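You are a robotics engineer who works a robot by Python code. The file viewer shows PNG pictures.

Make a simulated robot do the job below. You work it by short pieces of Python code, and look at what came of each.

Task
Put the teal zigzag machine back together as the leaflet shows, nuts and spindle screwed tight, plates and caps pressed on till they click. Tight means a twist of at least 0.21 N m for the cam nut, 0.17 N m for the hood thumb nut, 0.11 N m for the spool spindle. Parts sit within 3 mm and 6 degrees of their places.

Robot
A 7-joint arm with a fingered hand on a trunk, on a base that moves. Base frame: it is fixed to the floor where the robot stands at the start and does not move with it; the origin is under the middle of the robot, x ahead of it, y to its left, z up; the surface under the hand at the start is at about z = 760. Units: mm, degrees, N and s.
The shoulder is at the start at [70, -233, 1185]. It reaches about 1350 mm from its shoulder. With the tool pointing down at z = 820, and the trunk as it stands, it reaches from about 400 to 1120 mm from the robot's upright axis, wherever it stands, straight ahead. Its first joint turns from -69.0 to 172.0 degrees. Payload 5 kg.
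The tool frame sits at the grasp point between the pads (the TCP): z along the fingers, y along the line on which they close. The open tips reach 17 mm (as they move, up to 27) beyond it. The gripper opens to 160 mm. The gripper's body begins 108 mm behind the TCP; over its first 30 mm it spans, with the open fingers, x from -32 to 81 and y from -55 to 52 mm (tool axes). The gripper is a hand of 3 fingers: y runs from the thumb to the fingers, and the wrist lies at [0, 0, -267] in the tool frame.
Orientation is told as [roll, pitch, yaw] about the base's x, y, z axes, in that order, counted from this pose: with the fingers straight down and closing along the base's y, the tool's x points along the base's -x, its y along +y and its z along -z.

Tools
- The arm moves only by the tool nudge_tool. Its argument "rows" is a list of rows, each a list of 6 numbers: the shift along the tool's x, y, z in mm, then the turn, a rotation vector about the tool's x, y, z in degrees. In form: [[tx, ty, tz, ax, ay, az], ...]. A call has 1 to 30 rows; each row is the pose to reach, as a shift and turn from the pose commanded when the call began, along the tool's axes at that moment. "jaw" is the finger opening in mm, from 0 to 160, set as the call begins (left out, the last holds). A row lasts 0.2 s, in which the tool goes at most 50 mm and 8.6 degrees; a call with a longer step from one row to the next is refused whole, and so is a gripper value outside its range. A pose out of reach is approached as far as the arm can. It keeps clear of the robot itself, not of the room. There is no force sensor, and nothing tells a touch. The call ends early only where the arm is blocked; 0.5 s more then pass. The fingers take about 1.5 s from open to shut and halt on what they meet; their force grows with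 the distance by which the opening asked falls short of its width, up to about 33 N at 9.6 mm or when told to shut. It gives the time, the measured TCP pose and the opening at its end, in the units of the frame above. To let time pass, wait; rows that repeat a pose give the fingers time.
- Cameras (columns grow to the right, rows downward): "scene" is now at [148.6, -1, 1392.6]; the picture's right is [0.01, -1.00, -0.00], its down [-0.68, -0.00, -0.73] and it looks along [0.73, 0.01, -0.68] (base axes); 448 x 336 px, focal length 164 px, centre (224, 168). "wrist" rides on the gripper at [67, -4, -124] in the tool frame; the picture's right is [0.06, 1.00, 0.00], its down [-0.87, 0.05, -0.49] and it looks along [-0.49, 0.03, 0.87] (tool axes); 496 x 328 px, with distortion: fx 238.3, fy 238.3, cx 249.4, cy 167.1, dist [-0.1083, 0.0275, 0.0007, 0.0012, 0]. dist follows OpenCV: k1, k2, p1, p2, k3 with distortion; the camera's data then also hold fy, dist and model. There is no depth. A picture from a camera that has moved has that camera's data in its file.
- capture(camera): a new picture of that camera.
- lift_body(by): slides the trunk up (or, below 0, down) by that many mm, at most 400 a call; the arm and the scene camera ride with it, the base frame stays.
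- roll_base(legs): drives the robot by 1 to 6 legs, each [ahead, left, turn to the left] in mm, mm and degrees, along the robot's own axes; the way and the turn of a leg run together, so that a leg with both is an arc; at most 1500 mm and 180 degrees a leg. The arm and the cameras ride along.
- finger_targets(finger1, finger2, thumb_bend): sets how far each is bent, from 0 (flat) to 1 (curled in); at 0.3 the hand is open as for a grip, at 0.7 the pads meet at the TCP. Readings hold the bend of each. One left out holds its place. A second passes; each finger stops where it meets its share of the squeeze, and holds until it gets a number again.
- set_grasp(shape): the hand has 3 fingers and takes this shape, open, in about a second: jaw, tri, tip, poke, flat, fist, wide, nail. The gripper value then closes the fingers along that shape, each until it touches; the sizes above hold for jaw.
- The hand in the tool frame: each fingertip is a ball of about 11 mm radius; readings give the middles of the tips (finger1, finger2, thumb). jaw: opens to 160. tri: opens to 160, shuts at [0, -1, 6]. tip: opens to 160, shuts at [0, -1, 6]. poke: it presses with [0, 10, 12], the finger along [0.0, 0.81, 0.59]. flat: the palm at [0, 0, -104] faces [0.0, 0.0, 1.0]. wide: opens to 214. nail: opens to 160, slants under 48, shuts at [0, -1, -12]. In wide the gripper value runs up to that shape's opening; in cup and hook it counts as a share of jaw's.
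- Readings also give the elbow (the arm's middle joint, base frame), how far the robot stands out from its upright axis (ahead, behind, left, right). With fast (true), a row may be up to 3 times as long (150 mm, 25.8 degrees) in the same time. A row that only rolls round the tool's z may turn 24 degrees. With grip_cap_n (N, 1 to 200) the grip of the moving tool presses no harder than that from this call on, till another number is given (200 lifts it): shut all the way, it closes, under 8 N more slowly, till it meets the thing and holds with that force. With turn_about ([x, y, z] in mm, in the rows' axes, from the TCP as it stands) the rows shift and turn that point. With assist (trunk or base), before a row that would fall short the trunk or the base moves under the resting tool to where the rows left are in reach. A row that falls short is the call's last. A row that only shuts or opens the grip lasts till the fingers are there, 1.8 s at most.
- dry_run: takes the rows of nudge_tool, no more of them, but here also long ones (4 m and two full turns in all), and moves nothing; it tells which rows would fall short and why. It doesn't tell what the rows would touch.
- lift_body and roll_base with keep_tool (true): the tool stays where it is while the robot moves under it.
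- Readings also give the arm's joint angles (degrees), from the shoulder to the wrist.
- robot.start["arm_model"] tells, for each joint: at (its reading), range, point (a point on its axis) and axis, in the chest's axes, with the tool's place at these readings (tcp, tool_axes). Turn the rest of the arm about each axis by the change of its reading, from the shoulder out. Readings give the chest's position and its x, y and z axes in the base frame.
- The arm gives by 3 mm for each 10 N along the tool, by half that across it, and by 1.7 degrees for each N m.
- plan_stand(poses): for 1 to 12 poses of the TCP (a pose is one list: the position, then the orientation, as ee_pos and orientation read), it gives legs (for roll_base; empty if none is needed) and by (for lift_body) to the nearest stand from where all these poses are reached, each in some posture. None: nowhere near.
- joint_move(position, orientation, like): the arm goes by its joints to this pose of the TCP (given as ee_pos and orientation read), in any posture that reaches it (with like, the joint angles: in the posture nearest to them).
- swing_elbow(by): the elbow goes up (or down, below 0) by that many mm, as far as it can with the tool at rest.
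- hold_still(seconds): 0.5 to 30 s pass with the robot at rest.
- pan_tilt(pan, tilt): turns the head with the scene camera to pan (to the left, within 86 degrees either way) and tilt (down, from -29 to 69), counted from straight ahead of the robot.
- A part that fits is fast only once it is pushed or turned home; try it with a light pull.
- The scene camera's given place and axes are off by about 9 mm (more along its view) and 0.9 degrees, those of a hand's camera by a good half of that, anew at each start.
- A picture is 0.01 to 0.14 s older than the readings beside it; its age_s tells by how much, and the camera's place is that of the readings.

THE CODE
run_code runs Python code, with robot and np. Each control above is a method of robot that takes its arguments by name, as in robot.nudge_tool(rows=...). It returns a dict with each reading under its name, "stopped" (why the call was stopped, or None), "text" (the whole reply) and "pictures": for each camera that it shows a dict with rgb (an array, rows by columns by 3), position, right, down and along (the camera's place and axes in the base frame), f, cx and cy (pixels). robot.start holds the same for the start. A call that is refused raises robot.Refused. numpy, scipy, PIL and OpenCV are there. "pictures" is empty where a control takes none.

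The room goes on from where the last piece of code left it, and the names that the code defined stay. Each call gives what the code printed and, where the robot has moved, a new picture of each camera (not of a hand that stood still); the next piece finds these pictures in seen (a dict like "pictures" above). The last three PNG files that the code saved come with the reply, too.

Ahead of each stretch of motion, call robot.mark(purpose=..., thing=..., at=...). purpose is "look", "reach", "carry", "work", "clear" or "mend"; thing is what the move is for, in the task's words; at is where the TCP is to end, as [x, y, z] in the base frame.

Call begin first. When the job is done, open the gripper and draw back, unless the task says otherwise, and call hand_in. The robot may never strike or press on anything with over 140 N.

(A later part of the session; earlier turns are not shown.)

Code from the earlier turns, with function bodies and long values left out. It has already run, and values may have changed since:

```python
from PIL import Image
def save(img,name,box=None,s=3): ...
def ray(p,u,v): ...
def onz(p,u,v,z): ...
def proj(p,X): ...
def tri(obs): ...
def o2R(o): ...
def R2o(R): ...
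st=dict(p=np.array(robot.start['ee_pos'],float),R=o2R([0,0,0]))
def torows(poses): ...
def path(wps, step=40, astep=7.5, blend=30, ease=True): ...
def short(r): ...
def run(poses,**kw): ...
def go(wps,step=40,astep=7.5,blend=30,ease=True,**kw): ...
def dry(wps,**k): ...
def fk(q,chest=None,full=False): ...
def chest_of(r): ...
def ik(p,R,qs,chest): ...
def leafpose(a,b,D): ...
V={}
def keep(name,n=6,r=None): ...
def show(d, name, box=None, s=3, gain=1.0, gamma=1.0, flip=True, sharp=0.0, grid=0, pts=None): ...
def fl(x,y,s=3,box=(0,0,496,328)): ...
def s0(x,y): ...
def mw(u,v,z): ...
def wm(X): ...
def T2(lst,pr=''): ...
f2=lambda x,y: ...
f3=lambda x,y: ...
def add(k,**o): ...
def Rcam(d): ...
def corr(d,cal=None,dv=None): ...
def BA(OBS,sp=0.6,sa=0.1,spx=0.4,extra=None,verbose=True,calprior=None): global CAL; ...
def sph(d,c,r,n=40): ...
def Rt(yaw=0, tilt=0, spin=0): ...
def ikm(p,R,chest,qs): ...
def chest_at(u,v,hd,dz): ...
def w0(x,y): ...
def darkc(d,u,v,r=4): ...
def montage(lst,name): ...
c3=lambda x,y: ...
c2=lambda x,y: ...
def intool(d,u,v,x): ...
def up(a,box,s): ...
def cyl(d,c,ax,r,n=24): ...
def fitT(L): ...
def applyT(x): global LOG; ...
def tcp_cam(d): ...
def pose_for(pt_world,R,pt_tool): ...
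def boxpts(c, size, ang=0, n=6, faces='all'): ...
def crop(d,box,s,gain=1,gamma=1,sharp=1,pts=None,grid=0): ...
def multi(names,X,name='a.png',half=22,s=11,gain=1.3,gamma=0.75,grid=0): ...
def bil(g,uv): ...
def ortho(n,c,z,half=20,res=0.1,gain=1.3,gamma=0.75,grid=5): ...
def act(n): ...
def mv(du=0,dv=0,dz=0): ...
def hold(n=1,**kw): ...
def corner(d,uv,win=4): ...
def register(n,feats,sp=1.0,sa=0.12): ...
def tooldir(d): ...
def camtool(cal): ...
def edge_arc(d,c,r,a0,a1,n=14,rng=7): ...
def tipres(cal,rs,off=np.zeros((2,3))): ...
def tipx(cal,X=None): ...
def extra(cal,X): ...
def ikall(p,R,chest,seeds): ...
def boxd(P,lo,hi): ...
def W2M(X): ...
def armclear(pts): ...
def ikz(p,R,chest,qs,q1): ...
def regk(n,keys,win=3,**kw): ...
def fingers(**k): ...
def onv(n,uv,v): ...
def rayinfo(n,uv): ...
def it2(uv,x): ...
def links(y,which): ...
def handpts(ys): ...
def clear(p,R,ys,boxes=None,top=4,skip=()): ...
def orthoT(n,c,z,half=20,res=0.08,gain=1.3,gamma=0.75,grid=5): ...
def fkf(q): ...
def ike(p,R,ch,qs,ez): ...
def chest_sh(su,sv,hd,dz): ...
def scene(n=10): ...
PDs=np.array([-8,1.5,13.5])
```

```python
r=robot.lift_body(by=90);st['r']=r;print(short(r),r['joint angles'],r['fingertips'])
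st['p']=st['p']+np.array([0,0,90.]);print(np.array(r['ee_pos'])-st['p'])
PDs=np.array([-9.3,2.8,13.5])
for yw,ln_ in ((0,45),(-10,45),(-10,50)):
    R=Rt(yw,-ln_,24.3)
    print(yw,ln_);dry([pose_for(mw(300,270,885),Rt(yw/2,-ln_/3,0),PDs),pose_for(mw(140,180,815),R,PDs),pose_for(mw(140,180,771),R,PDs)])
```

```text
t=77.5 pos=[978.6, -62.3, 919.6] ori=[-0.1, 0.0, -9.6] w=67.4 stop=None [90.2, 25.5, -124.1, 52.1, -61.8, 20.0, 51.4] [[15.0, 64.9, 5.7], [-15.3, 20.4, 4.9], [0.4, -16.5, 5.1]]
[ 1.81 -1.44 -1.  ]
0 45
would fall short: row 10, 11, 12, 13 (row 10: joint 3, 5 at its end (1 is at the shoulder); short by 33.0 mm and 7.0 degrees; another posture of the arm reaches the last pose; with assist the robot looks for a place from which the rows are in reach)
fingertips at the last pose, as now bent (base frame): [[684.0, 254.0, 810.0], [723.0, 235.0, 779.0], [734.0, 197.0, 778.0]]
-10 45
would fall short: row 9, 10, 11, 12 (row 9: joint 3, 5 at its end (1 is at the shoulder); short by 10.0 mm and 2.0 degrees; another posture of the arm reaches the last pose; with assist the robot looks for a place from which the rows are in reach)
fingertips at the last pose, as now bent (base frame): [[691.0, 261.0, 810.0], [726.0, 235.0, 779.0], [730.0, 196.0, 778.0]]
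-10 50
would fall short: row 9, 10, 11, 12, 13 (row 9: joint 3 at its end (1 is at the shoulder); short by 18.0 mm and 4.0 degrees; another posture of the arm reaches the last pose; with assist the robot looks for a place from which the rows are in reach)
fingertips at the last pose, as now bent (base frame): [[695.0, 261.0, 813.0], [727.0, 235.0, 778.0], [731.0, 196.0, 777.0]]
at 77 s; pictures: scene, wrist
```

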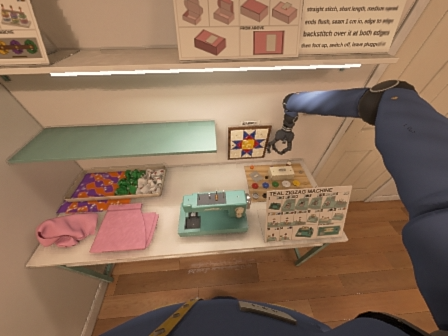

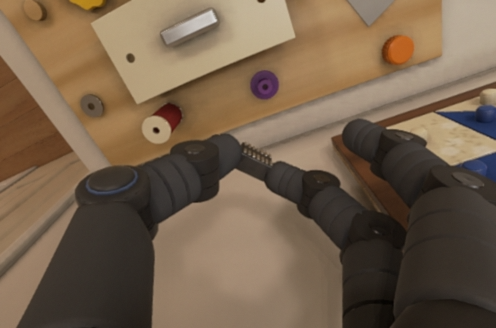

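```python
def dryq(wps,**k):
    ps=path(wps,**k)
    if len(ps)>30: ps=[ps[int(i)] for i in np.linspace(0,len(ps)-1,30).round()]
    t=robot.dry_run(rows=torows(ps))['text'].split('\n')[0];return 'ok' if 'every row' in t else t[17:130]
PDG=np.array([7.9,-0.4,4.2])
for su,sv in ((140,205),(170,205)):
  for yw,ln_ in ((-15,42),(-20,42),(-20,45),(-25,45),(-25,48)):
    R=Rt(yw,-ln_,24.3)
    print(su,sv,yw,ln_,dryq([pose_for(mw(300,270,885),Rt(yw/2,-ln_/3,0),PDs),pose_for(mw(su,sv,815),R,PDs),pose_for(mw(su,sv,771),R,PDs)]))
ch=chest_of(st['r'])
for yw in (65,75,85):
    R=Rt(yw,55,-24);p,_=pose_for(mw(140,215,773),R,PDG)
    print(yw,dryq([pose_for(mw(200,230,860),Rt(yw/2,25,-10),PDG),(p+[0,0,30],R),(p,R)]))
    q=[85,20,-120,70,-40,0,20]
    for ez in (1450,1380,1300):
        q,e=ike(p,R,ch,[q],ez);print('   ',q.round(),round(e,1),armclear(fk(q,ch,True)[2]))
```

```text
140 205 -15 42  row 10, 11, 12 (row 10: joint 3 at its end (1 is at the shoulder); short by 35.0 mm and 7.0 degrees; another pos
140 205 -20 42  row 10, 11, 12 (row 10: joint 3 at its end (1 is at the shoulder); short by 25.0 mm and 5.0 degrees; another pos
140 205 -20 45  row 9, 10, 11, 12 (row 9: joint 3 at its end (1 is at the shoulder); short by 7.0 mm and 2.0 degrees; another po
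140 205 -25 45  row 10, 11, 12 (row 10: joint 3 at its end (1 is at the shoulder); short by 30.0 mm and 6.0 degrees; another pos
140 205 -25 48  row 9, 10, 11, 12 (row 9: joint 3 at its end (1 is at the shoulder); short by 11.0 mm and 2.0 degrees; another p
170 205 -15 42  row 10, 11, 12 (row 10: joint 3 at its end (1 is at the shoulder); short by 30.0 mm and 7.0 degrees; another pos
170 205 -20 42  row 10, 11, 12 (row 10: joint 3 at its end (1 is at the shoulder); short by 24.0 mm and 5.0 degrees; another pos
170 205 -20 45  row 9, 10, 11, 12 (row 9: joint 3 at its end (1 is at the shoulder); short by 9.0 mm and 2.0 degrees; another po
170 205 -25 45  row 10, 11, 12 (row 10: joint 3 at its end (1 is at the shoulder); short by 29.0 mm and 6.0 degrees; another pos
170 205 -25 48  row 9, 10, 11, 12 (row 9: joint 3 at its end (1 is at the shoulder); short by 15.0 mm and 3.0 degrees; another p
65 ok
    [  82.   27. -147.   83.   23.    7.   17.] 22.7 (104, 141)
    [  81.   27. -147.   82.   25.    8.   17.] 3.4 (98, 144)
    [  70.   36. -122.   82.    5.   12.    2.] 0.0 (69, 145)
75 ok
    [  82.   26. -147.   78.   22.   18.   13.] 23.5 (127, 171)
    [  81.   26. -147.   76.   25.   20.   14.] 4.3 (122, 175)
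    [  70.   35. -120.   77.    1.   23.   -4.] 0.0 (91, 176)
85 ok
    [  82.   24. -147.   73.   21.   29.    9.] 25.0 (150, 194)
    [  80.   24. -147.   71.   24.   31.   10.] 6.1 (144, 199)
    [  71.   32. -120.   71.   -5.   34.  -11.] 0.0 (112, 203)
at 77 s; pictures: scene, wrist
```

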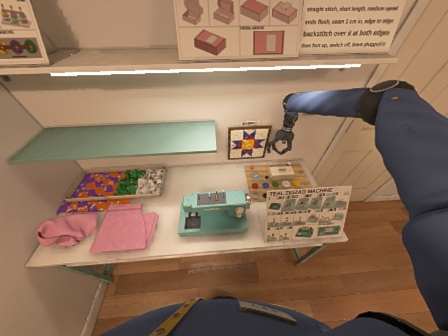

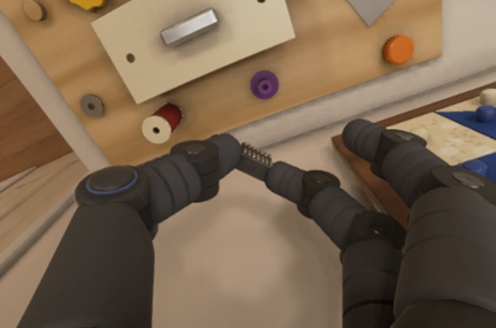

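```python
Rs_=Rt(0,0,24.3);PDb=np.array([-9.3,2.8,21.5])
w=[pose_for(mw(380,290,880),Rt(0,0,-10),PDb),pose_for(mw(200,245,840),Rt(0,0,18),PDb),pose_for(mw(140,235,790),Rs_,PDb),pose_for(mw(140,235,768),Rs_,PDb)]
t=dryq(w);print(t)
if t=='ok':
    go(w,step=32,blend=40);print(st['r']['fingertips'],st['r']['joint angles'])
    go([pose_for(mw(140,235,759.6),Rs_,PDb)],step=5);keep('d1',6)
    show(V['d1'],'a.png',None,3,sharp=0.7,gamma=0.8)
```

```text
ok
t=80.8 pos=[769.2, 221.9, 789.5] ori=[0.1, 0.1, 38.4] w=67.4 stop=None err [-0.02 -0.82  0.  ] [ 0.02  0.14 -0.2 ]
[[15.0, 64.9, 5.7], [-15.3, 20.4, 4.9], [0.4, -16.5, 5.1]] [85.0, 12.8, -126.1, 73.9, -52.8, 4.7, 35.9]
t=81.7 pos=[770.8, 222.7, 781.8] ori=[0.1, 0.1, 38.4] w=67.4 stop=None err [ 1.58 -0.02  0.7 ] [ 0.02  0.14 -0.2 ]
at 82 s; pictures: scene, wrist, a.png
```

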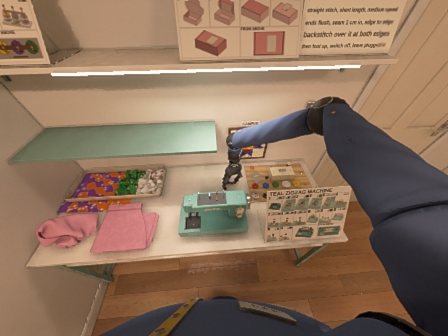

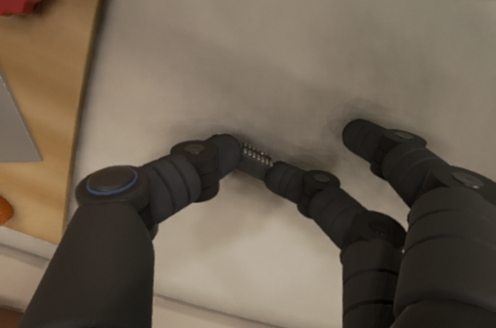

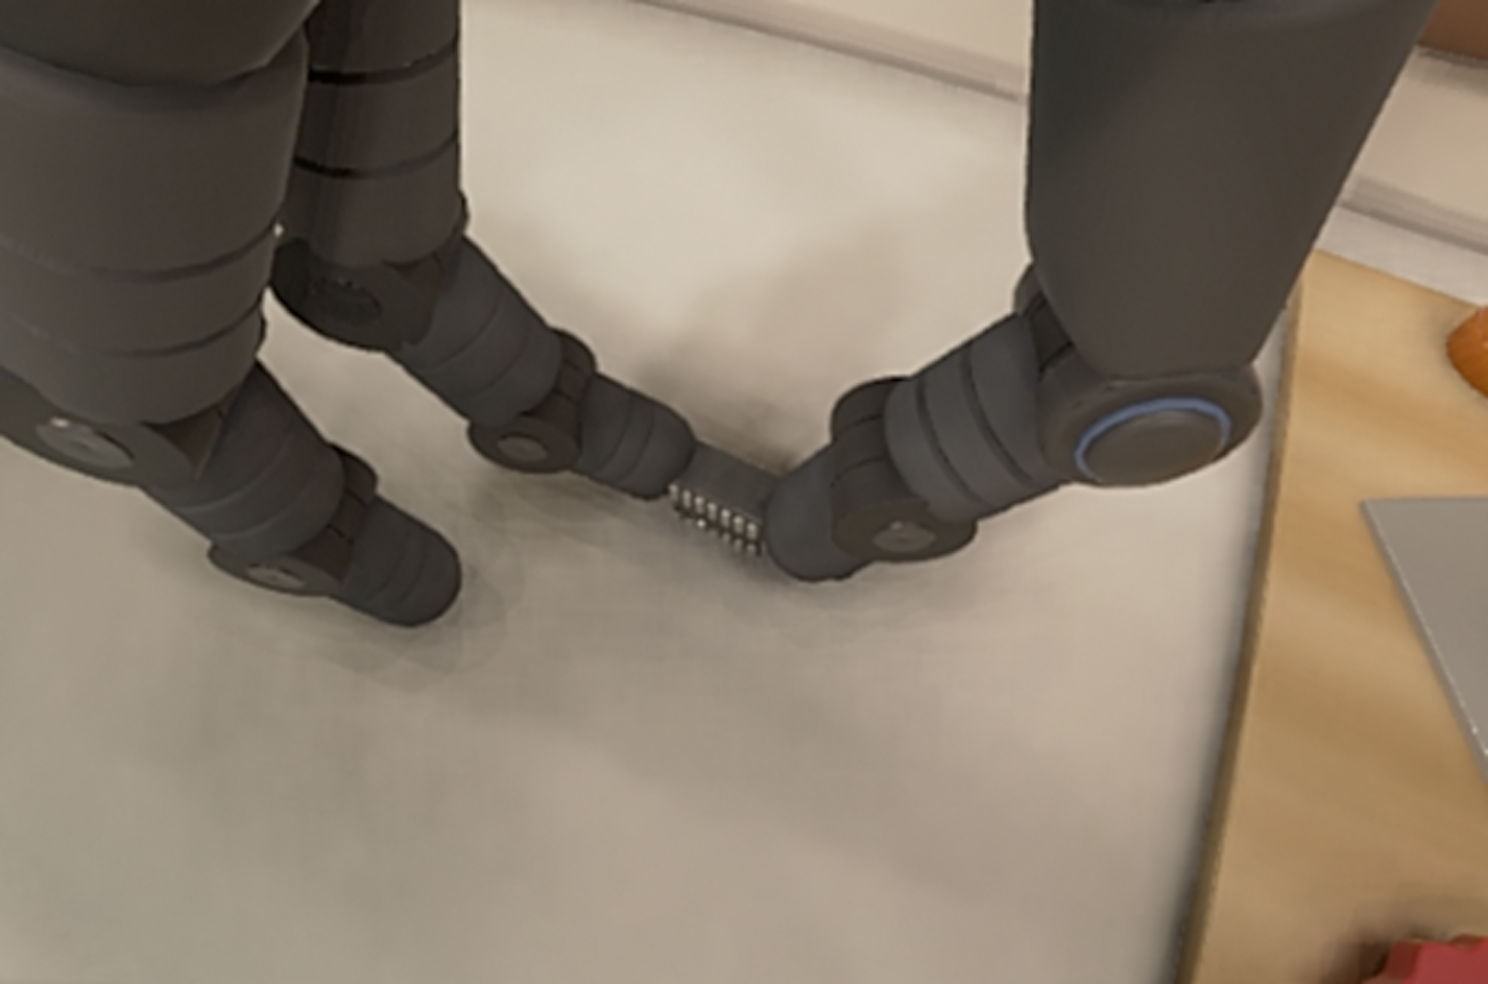

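```python
fingers(finger2=0.56,thumb_bend=0.56)
go([(st['p']+mv(0,0,7),None)],step=8)
fingers(finger1=0.69)
keep('d2',8);print(wm(st['p']))
montage([crop(V['d2'],(150,90,350,220),5,1.5,0.7),ortho('d2',(140,230),776,26,0.08,1.5,0.7)],'a.png')
pa,Ra=act('d2');print([wm(pa+Ra@t) for t in V['d2']['tips']])
```

```text
t=82.7 pos=[771.0, 222.7, 782.3] ori=[0.1, 0.1, 38.4] w=90.9 stop=None [0.43, 0.56, 0.56] [[15.0, 64.9, 5.7], [-15.3, 37.7, 6.3], [0.3, -39.6, 4.5]]
t=83.3 pos=[771.6, 223.4, 788.8] ori=[0.1, 0.0, 38.4] w=90.8 stop=None err [2.38 0.68 0.7 ] [ 0.08  0.06 -0.2 ]
t=84.6 pos=[771.5, 223.4, 788.5] ori=[0.1, 0.1, 38.4] w=56.5 stop=None [0.6, 0.56, 0.56] [[15.3, 29.9, 7.7], [-14.8, 38.7, 5.9], [0.3, -39.6, 4.5]]
[146.38 227.68 788.1 ]
[array([125.21, 203.37, 780.8 ]), array([104.88, 227.25, 782.57]), array([182.52, 245.46, 783.88])]
at 85 s; pictures: scene, wrist, t.png, a.png
```

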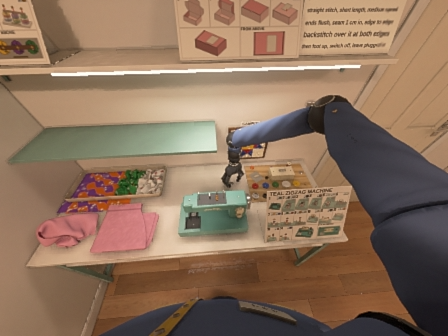

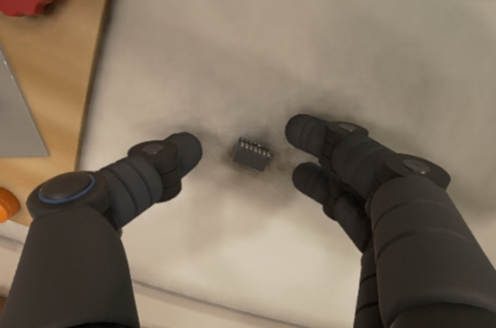

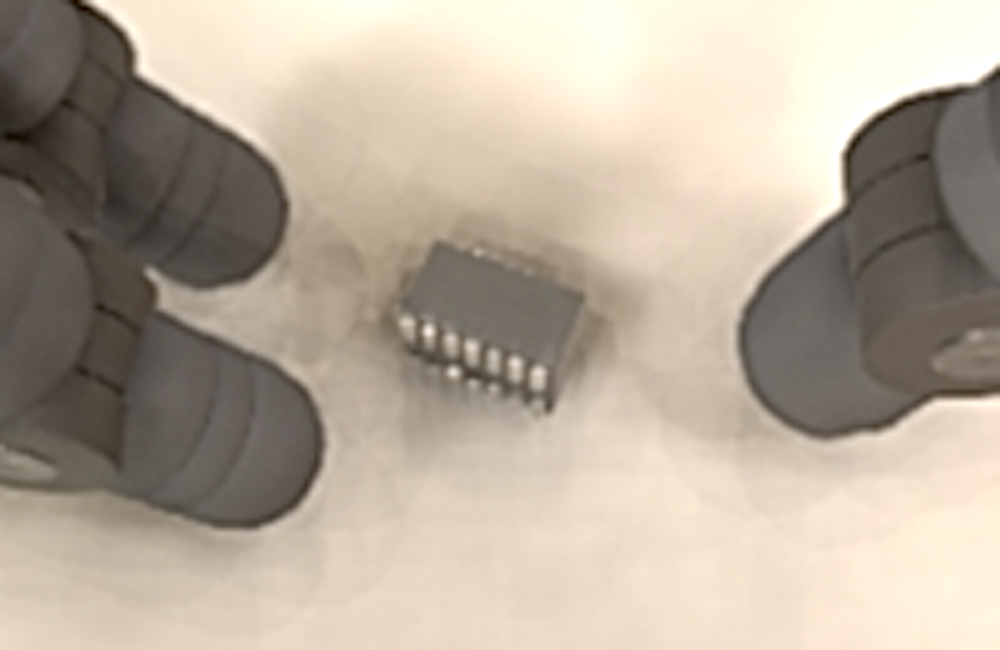

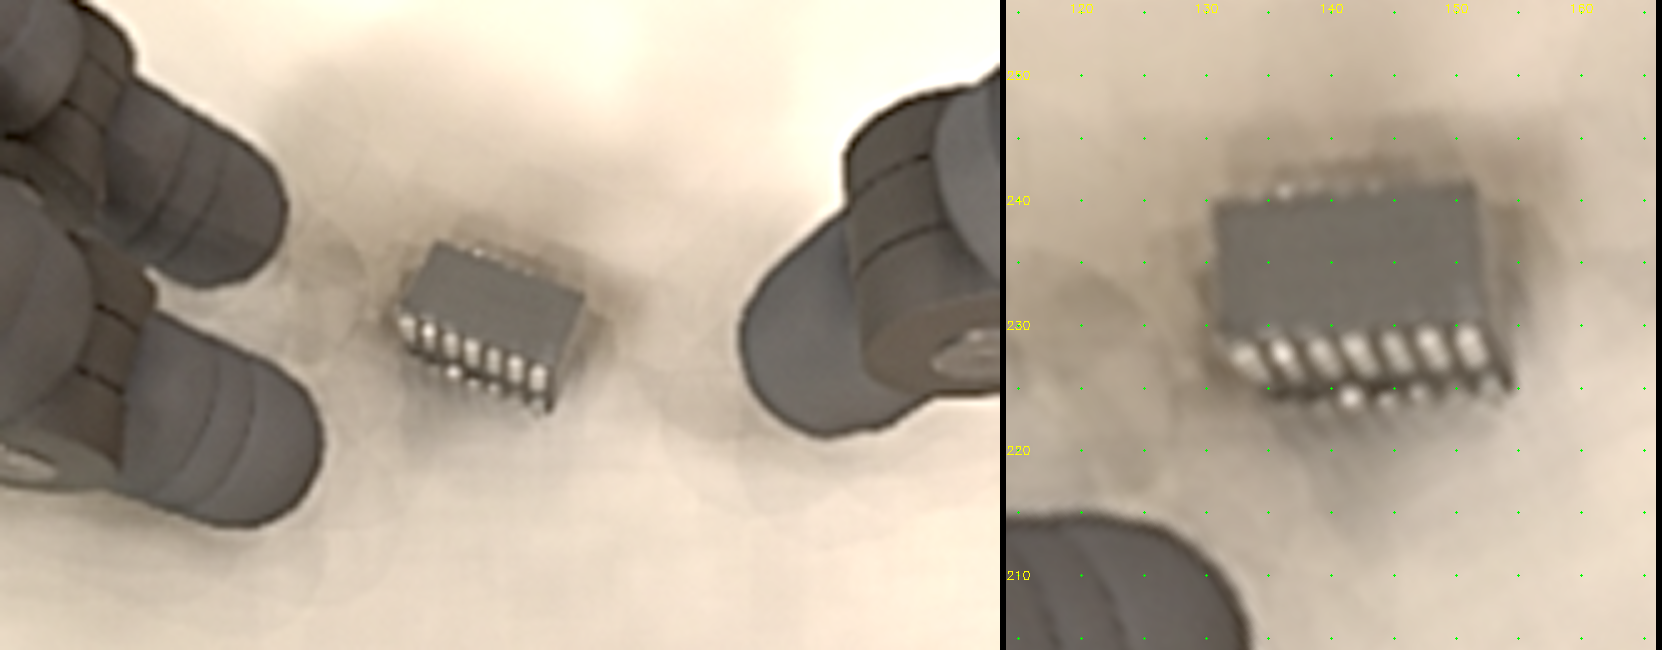

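```python
F1=np.array([15,12.5,5.2]);print(wm(pa+Ra@F1))
dlt=mw(142,214,776.6)-(pa+Ra@F1);print(dlt)
go([(st['p']+dlt,None)],step=3);print(st['r']['fingertips'],st['r']['bend'])
keep('d3',8);pa,Ra=act('d3');print([wm(pa+Ra@t) for t in V['d3']['tips']])
Image.fromarray(ortho('d3',(140,230),776,30,0.08,1.5,0.7)).save('a.png')
```

```text
[140.97 210.76 783.27]
[ 3.4  -0.2  -6.67]
t=85.8 pos=[774.0, 221.9, 782.7] ori=[0.1, 0.1, 38.4] w=39.8 stop=None err [ 1.39 -0.62  1.27] [ 0.02  0.14 -0.2 ]
[[14.6, 12.1, 5.5], [-14.8, 38.7, 5.9], [0.3, -39.6, 4.5]] [0.69, 0.56, 0.56]
[array([143.85, 213.36, 776.45]), array([107.53, 229.28, 776.03]), array([185.15, 247.59, 777.38])]
at 86 s; pictures: scene, wrist, a.png
```

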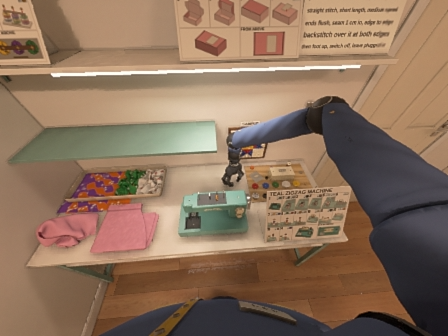

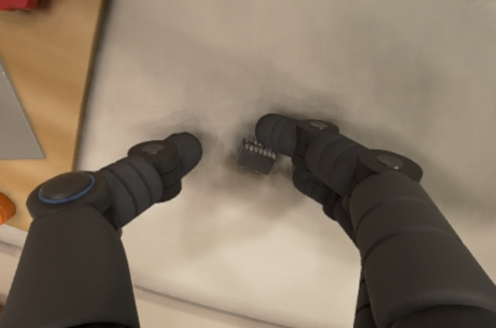

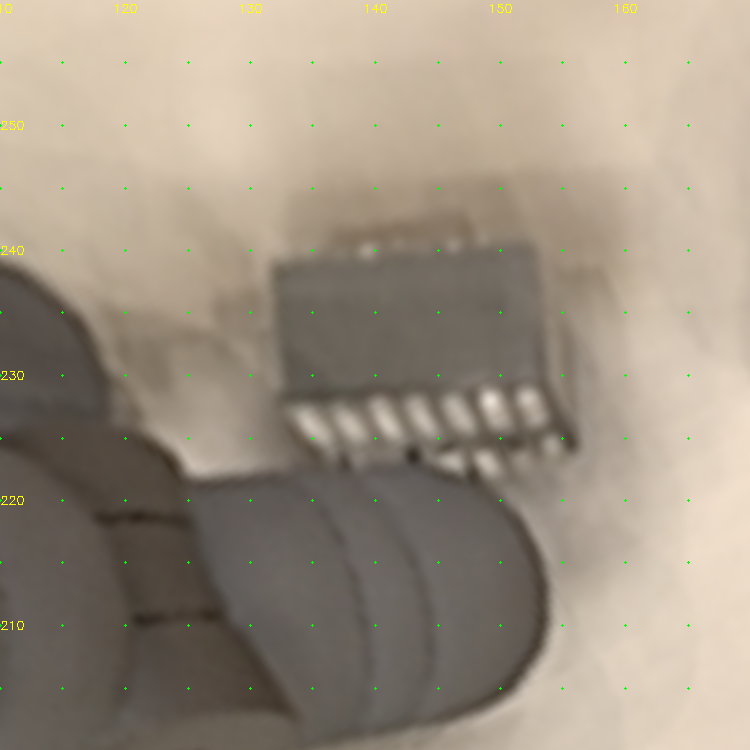

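```python
p0=st['p'].copy();R_=st['R']
run([(p0+mv(*d),R_) for d in ((-0.7,2.5,0),(-1,5,0.3),(-1,7.5,1.8),(-1,10,3.5),(-1.2,13.5,5.8),(-1.5,17,7.6),(-1.8,20.5,8.8),(-2,24,10),(-2,25,18),(-2,22,32))])
keep('d4',10);show(V['d4'],'a.png',(150,70,350,210),6,gain=1.4,gamma=0.7,sharp=0.8)
Image.fromarray(ortho('d4',(140,248),771,30,0.08,1.5,0.7)).save('b.png')
```

```text
t=88.4 pos=[792.5, 228.9, 813.8] ori=[0.1, 0.0, 38.4] w=39.8 stop=None err [-0.94 -0.99  0.37] [ 0.08  0.06 -0.2 ]
at 88 s; pictures: scene, wrist, a.png, b.png
```

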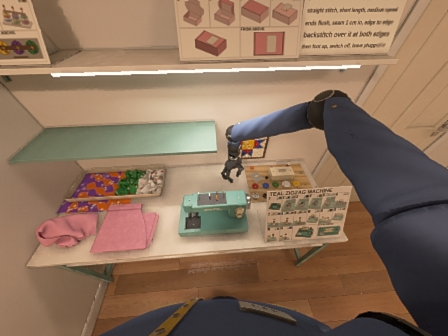

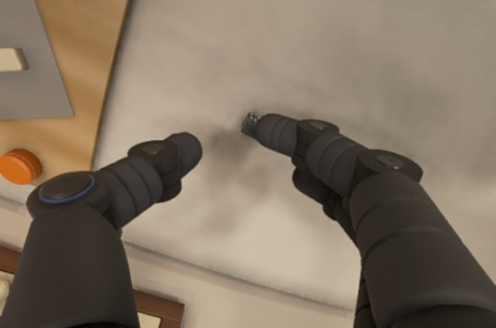

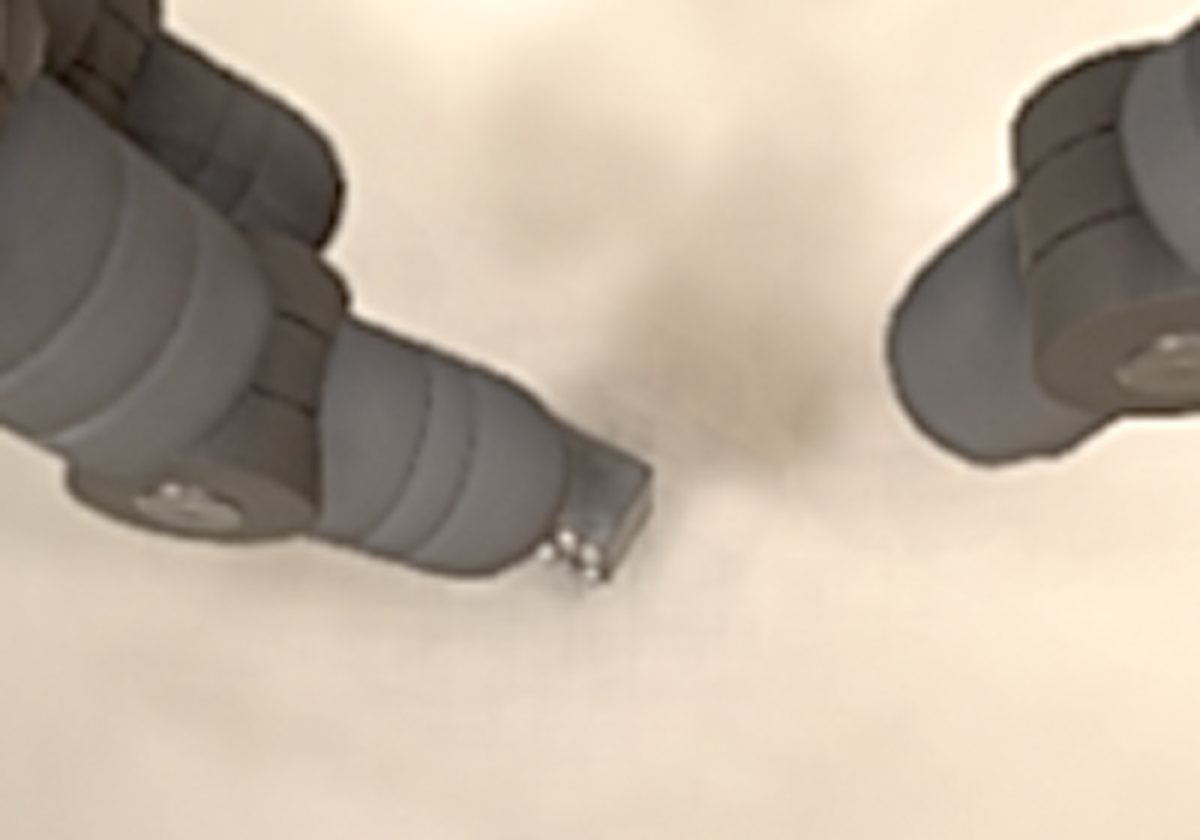

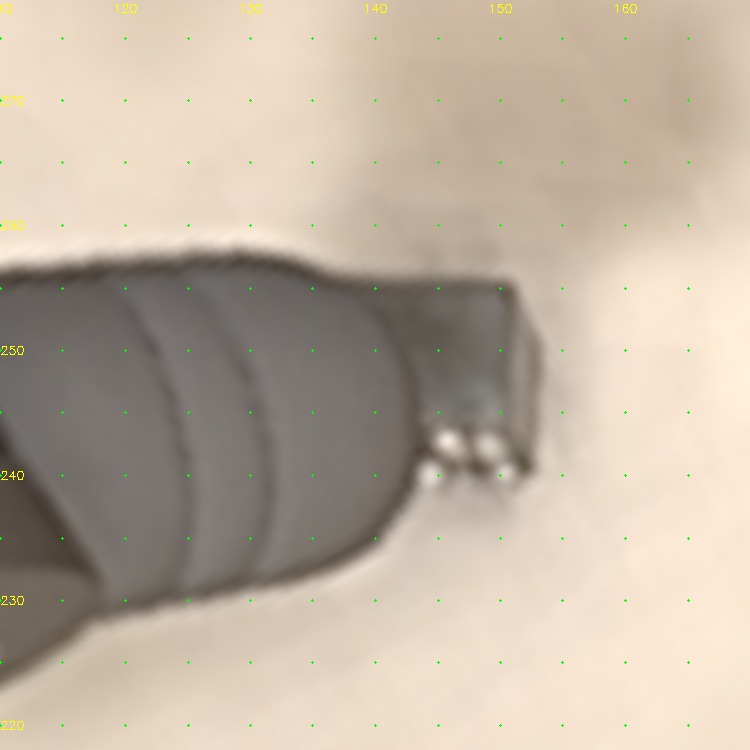

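```python
Cc,Rc_=chest_of(st['r']);print(Cc)
for dz in (0,-90,-160,-240):
    ch=(Cc+[0,0,dz],Rc_)
    for sv,yw,ln_ in ((215,-15,43),(215,-25,45),(195,-25,45)):
        R=Rt(yw,-ln_,24.3);p,_=pose_for(mw(140,sv,771),R,PDs)
        (q,e),=ikall(p,R,ch,[[90,5,-135,45,-70,55,30]]);print(dz,sv,yw,ln_,q,e,'wrist',wm(p-267*R[:,2]).round())
Rk=Rt(0,0,24.3)
for v_,yw in ((330,0),(330,-10)):
    R=Rt(yw,47,204.3);p,_=pose_for(mw(140,v_,771),R,PDs)
    print(dryq([(mw(140,270,810),Rt(0,8,100)),(mw(140,300,810),Rt(0,25,170)),(p+[0,0,20],R),(p,R)]))
    (q,e),=ikall(p,R,(Cc,Rc_),[[85,15,-125,80,-30,-20,-140]]);print(q,e,armclear(fk(q,(Cc,Rc_),True)[2]))
```

```text
[ -51.6  129.  1477.7]
0 215 -15 43 [  76.   -4. -147.   31.  -65.   69.   27.] 31.3 wrist [194. 393. 981.]
0 215 -25 45 [  76.   -1. -147.   32.  -55.   74.   42.] 22.9 wrist [227. 387. 975.]
0 195 -25 45 [  76.   -1. -147.   33.  -58.   74.   40.] 15.4 wrist [227. 367. 975.]
-90 215 -15 43 [  83.   -4. -147.   37.  -72.   72.   23.] 21.0 wrist [194. 393. 981.]
-90 215 -25 45 [  84.   -1. -147.   39.  -62.   77.   39.] 12.5 wrist [227. 387. 975.]
-90 195 -25 45 [  84.   -1. -147.   40.  -65.   77.   36.] 5.1 wrist [227. 367. 975.]
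-160 215 -15 43 [  89.   -3. -147.   41.  -77.   74.   20.] 16.1 wrist [194. 393. 981.]
-160 215 -25 45 [  89.    0. -147.   44.  -66.   79.   37.] 7.5 wrist [227. 387. 975.]
-160 195 -25 45 [  89.    0. -147.   46.  -68.   79.   35.] 0.1 wrist [227. 367. 975.]
-240 215 -15 43 [  95.   -2. -147.   47.  -81.   76.   18.] 13.8 wrist [194. 393. 981.]
-240 215 -25 45 [  96.    1. -147.   50.  -68.   81.   37.] 4.8 wrist [227. 387. 975.]
-240 195 -25 45 [  97.    3. -145.   54.  -67.   79.   39.] 0.0 wrist [227. 367. 975.]
ok
[  79.   17. -131.   83.  -18.  -46. -154.] 0.0 (127, 53)
ok
[  76.   16. -123.   80.  -30.  -52. -144.] 0.0 (139, 63)
at 88 s; pictures: scene, wrist
```

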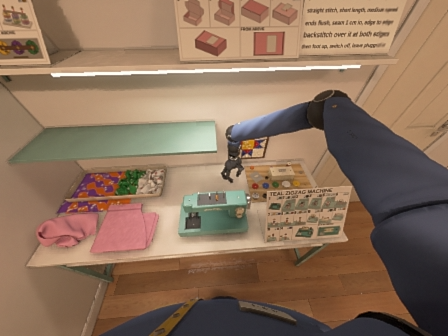

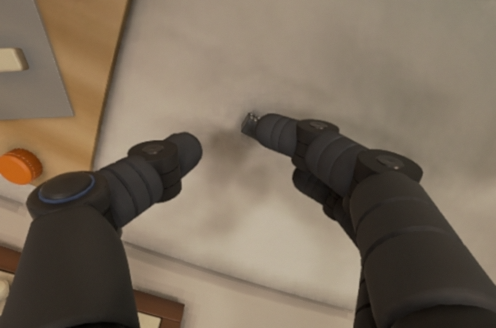

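```python
robot.mark(purpose='mend',thing='feed dog',at=list(map(float,mw(224,272,792))))
fingers(finger1=0.63,finger2=0.35)
F2=np.array([-15,80.5,6.2])
go([pose_for(mw(141,251,793),Rk,F2)],step=14);print(st['r']['fingertips'],st['r']['bend'])
keep('d5',10);pa,Ra=act('d5');print([wm(pa+Ra@t) for t in V['d5']['tips']])
show(V['d5'],'a.png',None,3,gain=1.2,gamma=0.8,sharp=0.8)
Image.fromarray(ortho('d5',(140,248),776,30,0.08,1.5,0.7)).save('b.png')
```

```text
t=89.6 pos=[792.4, 228.8, 813.8] ori=[0.1, 0.1, 38.4] w=51.2 stop=None [0.63, 0.38, 0.56] [[14.5, 23.9, 6.0], [-15.1, 75.0, 6.3], [0.3, -39.6, 4.5]]
t=91.5 pos=[830.6, 158.9, 800.1] ori=[0.2, 0.1, 38.4] w=51.1 stop=None err [ 1.61 -2.52  0.9 ] [ 0.09  0.2  -0.2 ]
[[14.5, 23.9, 6.0], [-15.7, 80.8, 6.0], [0.3, -39.6, 4.5]] [0.63, 0.35, 0.56]
[array([207.05, 247.98, 794.13]), array([142.78, 252.23, 794.23]), array([259.17, 286.94, 795.48])]
at 91 s; pictures: scene, wrist, a.png, b.png
```

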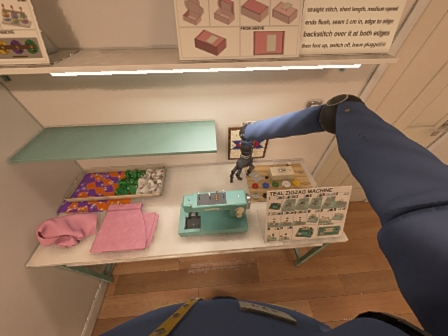

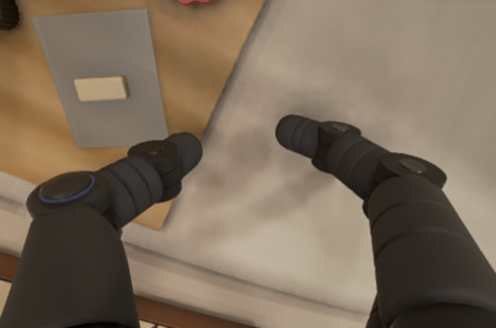

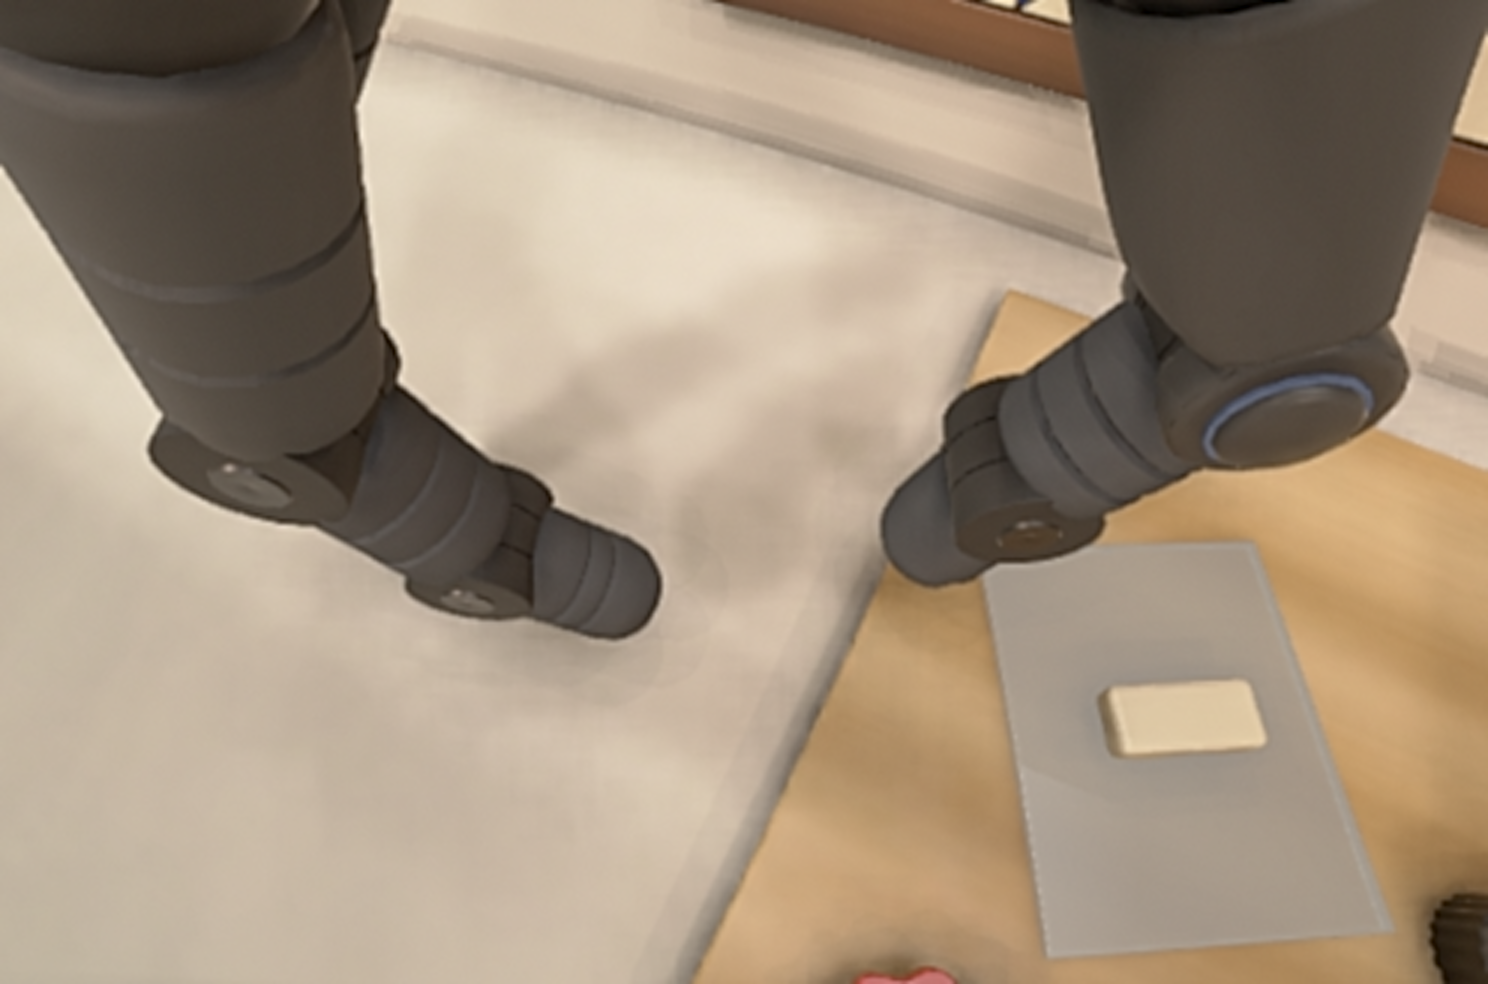

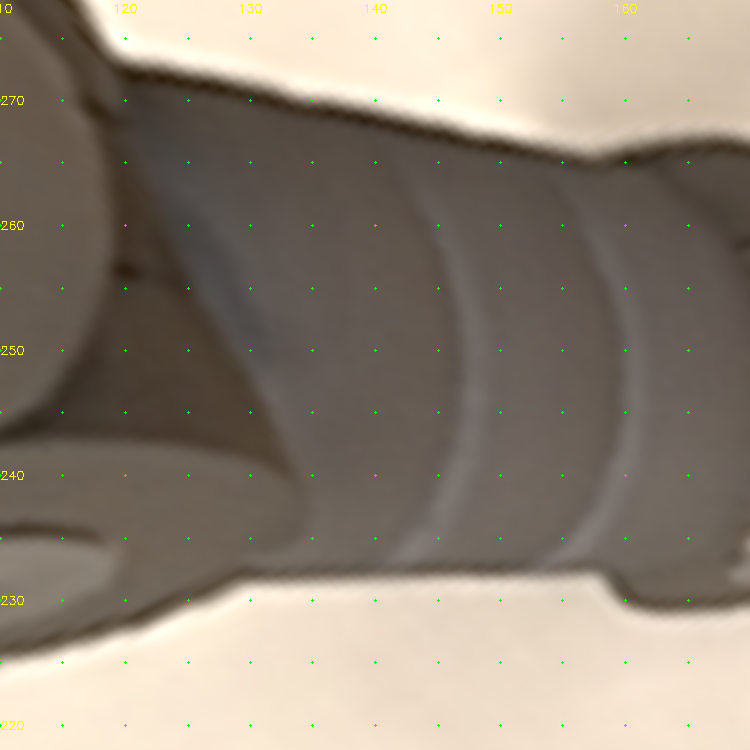

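```python
go([(st['p']+mv(-1,-0.8,-9.6),None)],step=4)
p0=st['p'].copy()
run([(p0+mv(*d),R_) for d in ((0,2,0),(0,4.5,0.2),(0,7,0.3),(0,9.5,0.2),(0,12,0),(0,14.5,0),(-5,16,8),(-20,10,25),(-45,-5,40),(-65,-15,48))])
keep('d6',10);show(V['d6'],'a.png',None,3,gain=1.2,gamma=0.8,sharp=0.8)
Image.fromarray(ortho('d6',(140,260),771,36,0.08,1.5,0.7)).save('b.png')
```

```text
t=92.7 pos=[830.0, 161.0, 791.0] ori=[0.5, 0.0, 38.6] w=51.1 stop=None err [ 2.03 -1.2   1.4 ] [0.39 0.31 0.  ]
t=95.3 pos=[800.0, 220.0, 836.4] ori=[0.1, 0.0, 38.5] w=51.1 stop=None err [ 2.62 -1.48 -1.2 ] [ 0.08  0.06 -0.1 ]
at 95 s; pictures: scene, wrist, a.png, b.png
```

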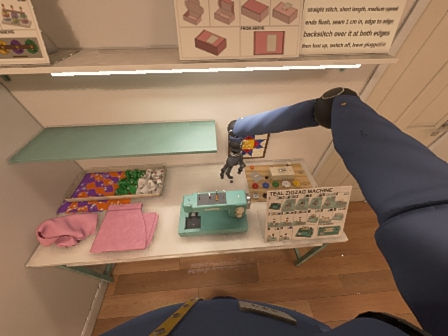

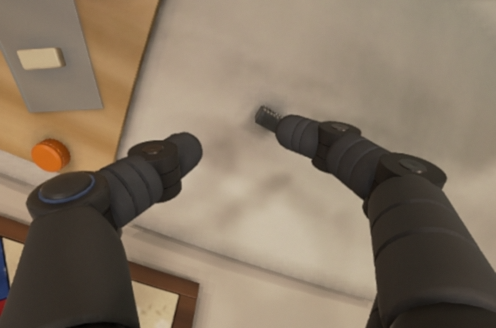

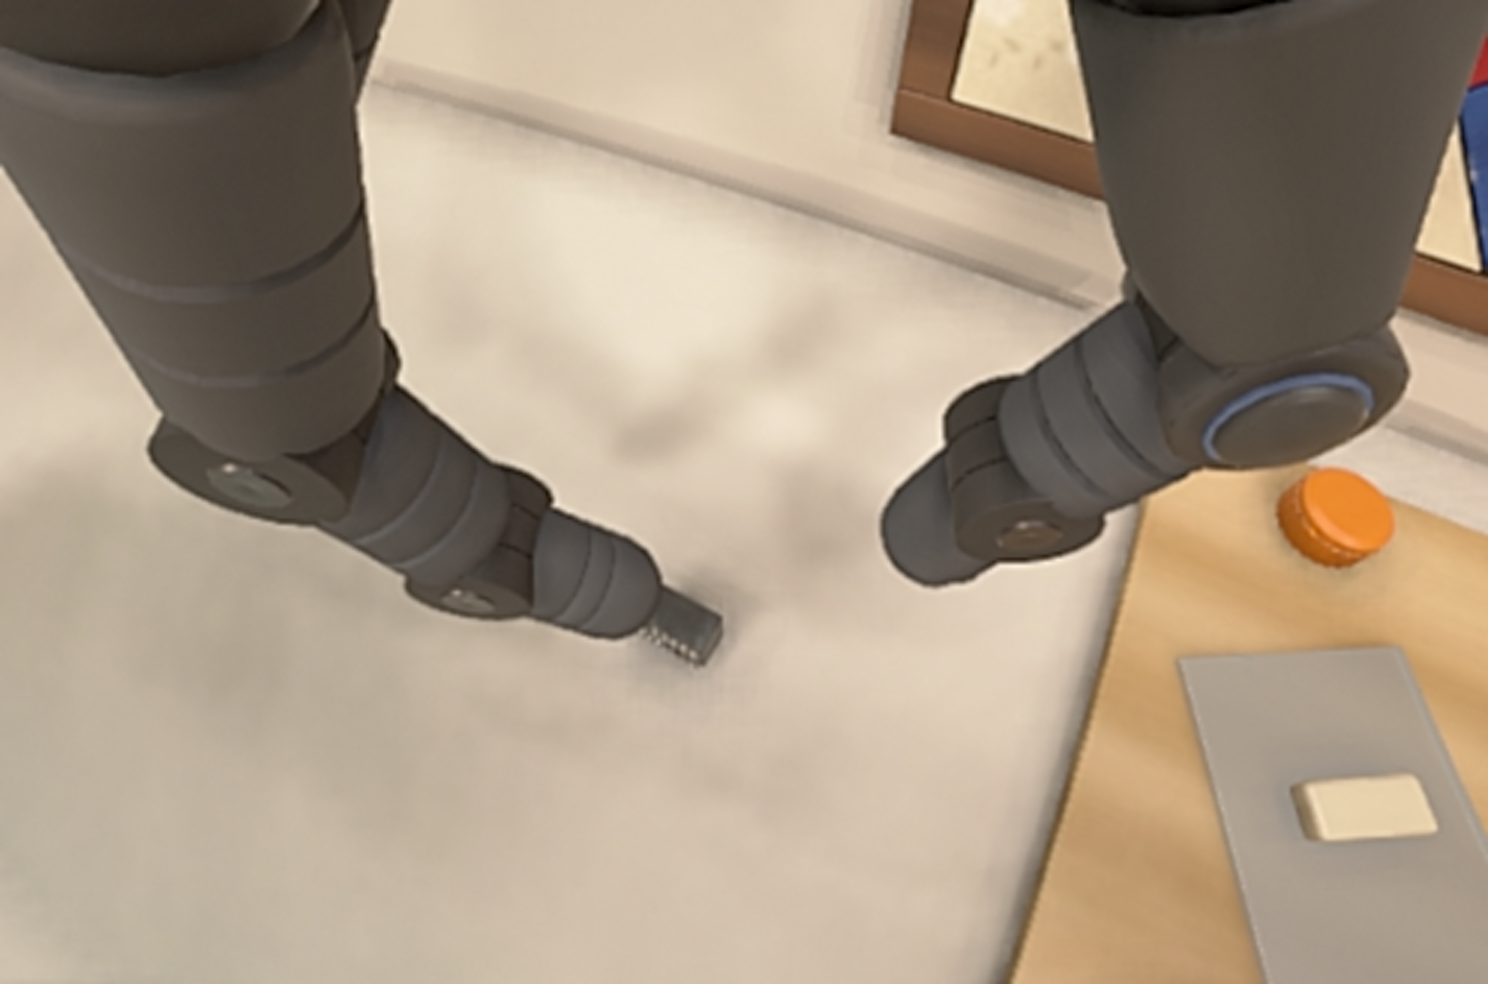

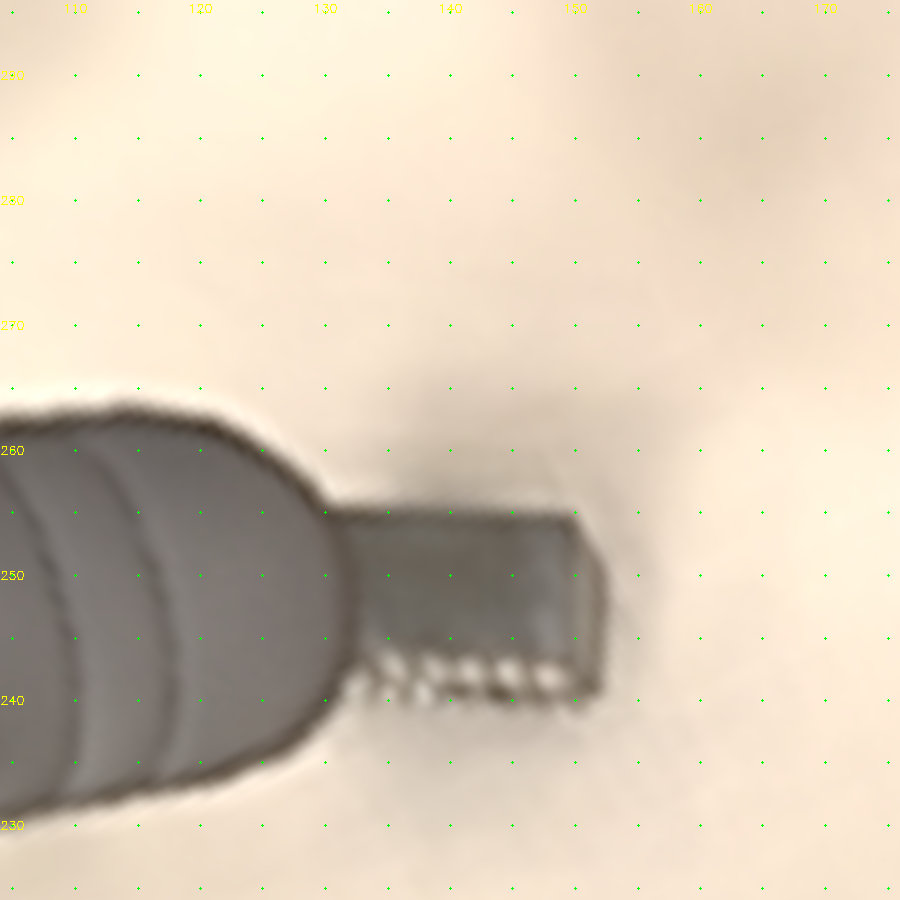

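```python
fingers(finger2=0.61,thumb_bend=0.62)
Rk=Rt(0,0,20.5);PE=np.array([-7.9,0,0])
p,_=pose_for(mw(140.3,247.8,781.3),Rk,PE);p=p-np.array([1.6,-0.8,0])
go([(p+[0,0,24],Rk),(p+[0,0,14],Rk)],step=12,blend=8);print(st['r']['fingertips'],st['r']['bend'])
keep('d7',8);pa,Ra=act('d7');print(wm(pa+Ra@PE),[wm(pa+Ra@t) for t in V['d7']['tips']])
Image.fromarray(ortho('d7',(140,248),776,36,0.08,1.5,0.7)).save('b.png')
```

```text
t=96.6 pos=[799.9, 220.2, 836.5] ori=[0.1, 0.1, 38.5] w=39.6 stop=None [0.63, 0.59, 0.62] [[14.5, 23.9, 6.0], [-14.9, 32.5, 7.1], [-0.3, -28.1, 4.3]]
t=98.2 pos=[781.5, 229.0, 796.6] ori=[0.2, -0.1, 34.8] w=39.6 stop=None err [ 2.37 -0.87  1.3 ] [0.22 0.03 0.  ]
[[14.5, 23.9, 6.0], [-15.4, 28.8, 5.9], [-0.3, -28.1, 4.3]] [0.63, 0.61, 0.62]
[140.17 247.71 796.47] [array([125.64, 218.34, 790.54]), array([110.56, 244.62, 790.64]), array([169.14, 250.45, 792.09])]
at 98 s; pictures: scene, wrist, b.png
```

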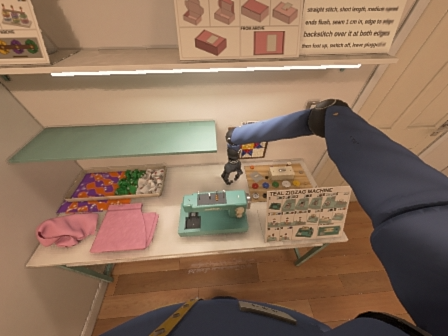

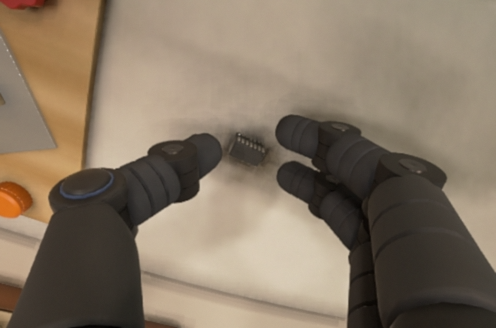

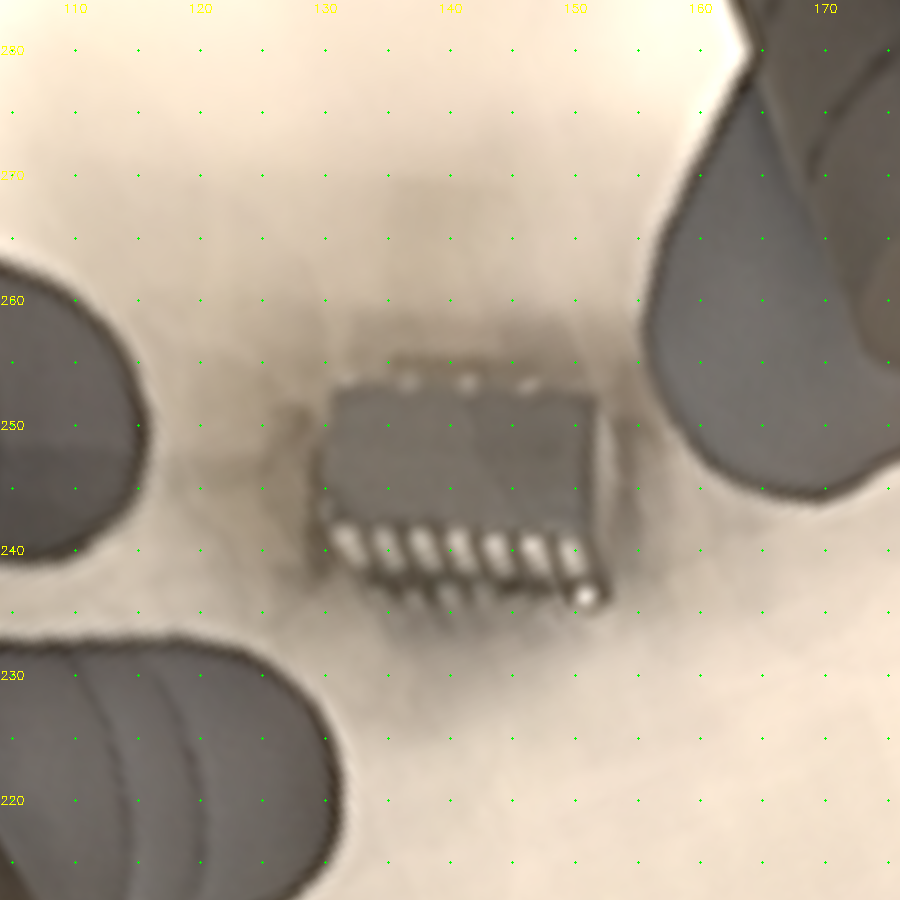

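```python
go([(st['p']+mv(0.6,-0.4,-15.6),None)],step=7)
fingers(finger2=0.75,thumb_bend=0.74)
keep('d8',8);zt_=st['r']['ee_pos'][2]-776
Image.fromarray(orthoT('d8',(-7,1),zt_,22,0.07)).save('a.png');print(zt_)
```

```text
t=99.2 pos=[780.3, 228.6, 781.5] ori=[0.2, -0.1, 34.8] w=39.6 stop=None err [ 1.41 -0.59  1.8 ] [0.22 0.03 0.  ]
t=100.3 pos=[780.0, 227.9, 781.9] ori=[0.2, -0.1, 34.8] w=24.5 stop=None [0.63, 0.64, 0.7] [[14.5, 23.9, 6.0], [-15.4, 22.9, 6.4], [-0.5, -12.1, 4.5]]
5.899999999999977
at 100 s; pictures: scene, wrist, a.png
```

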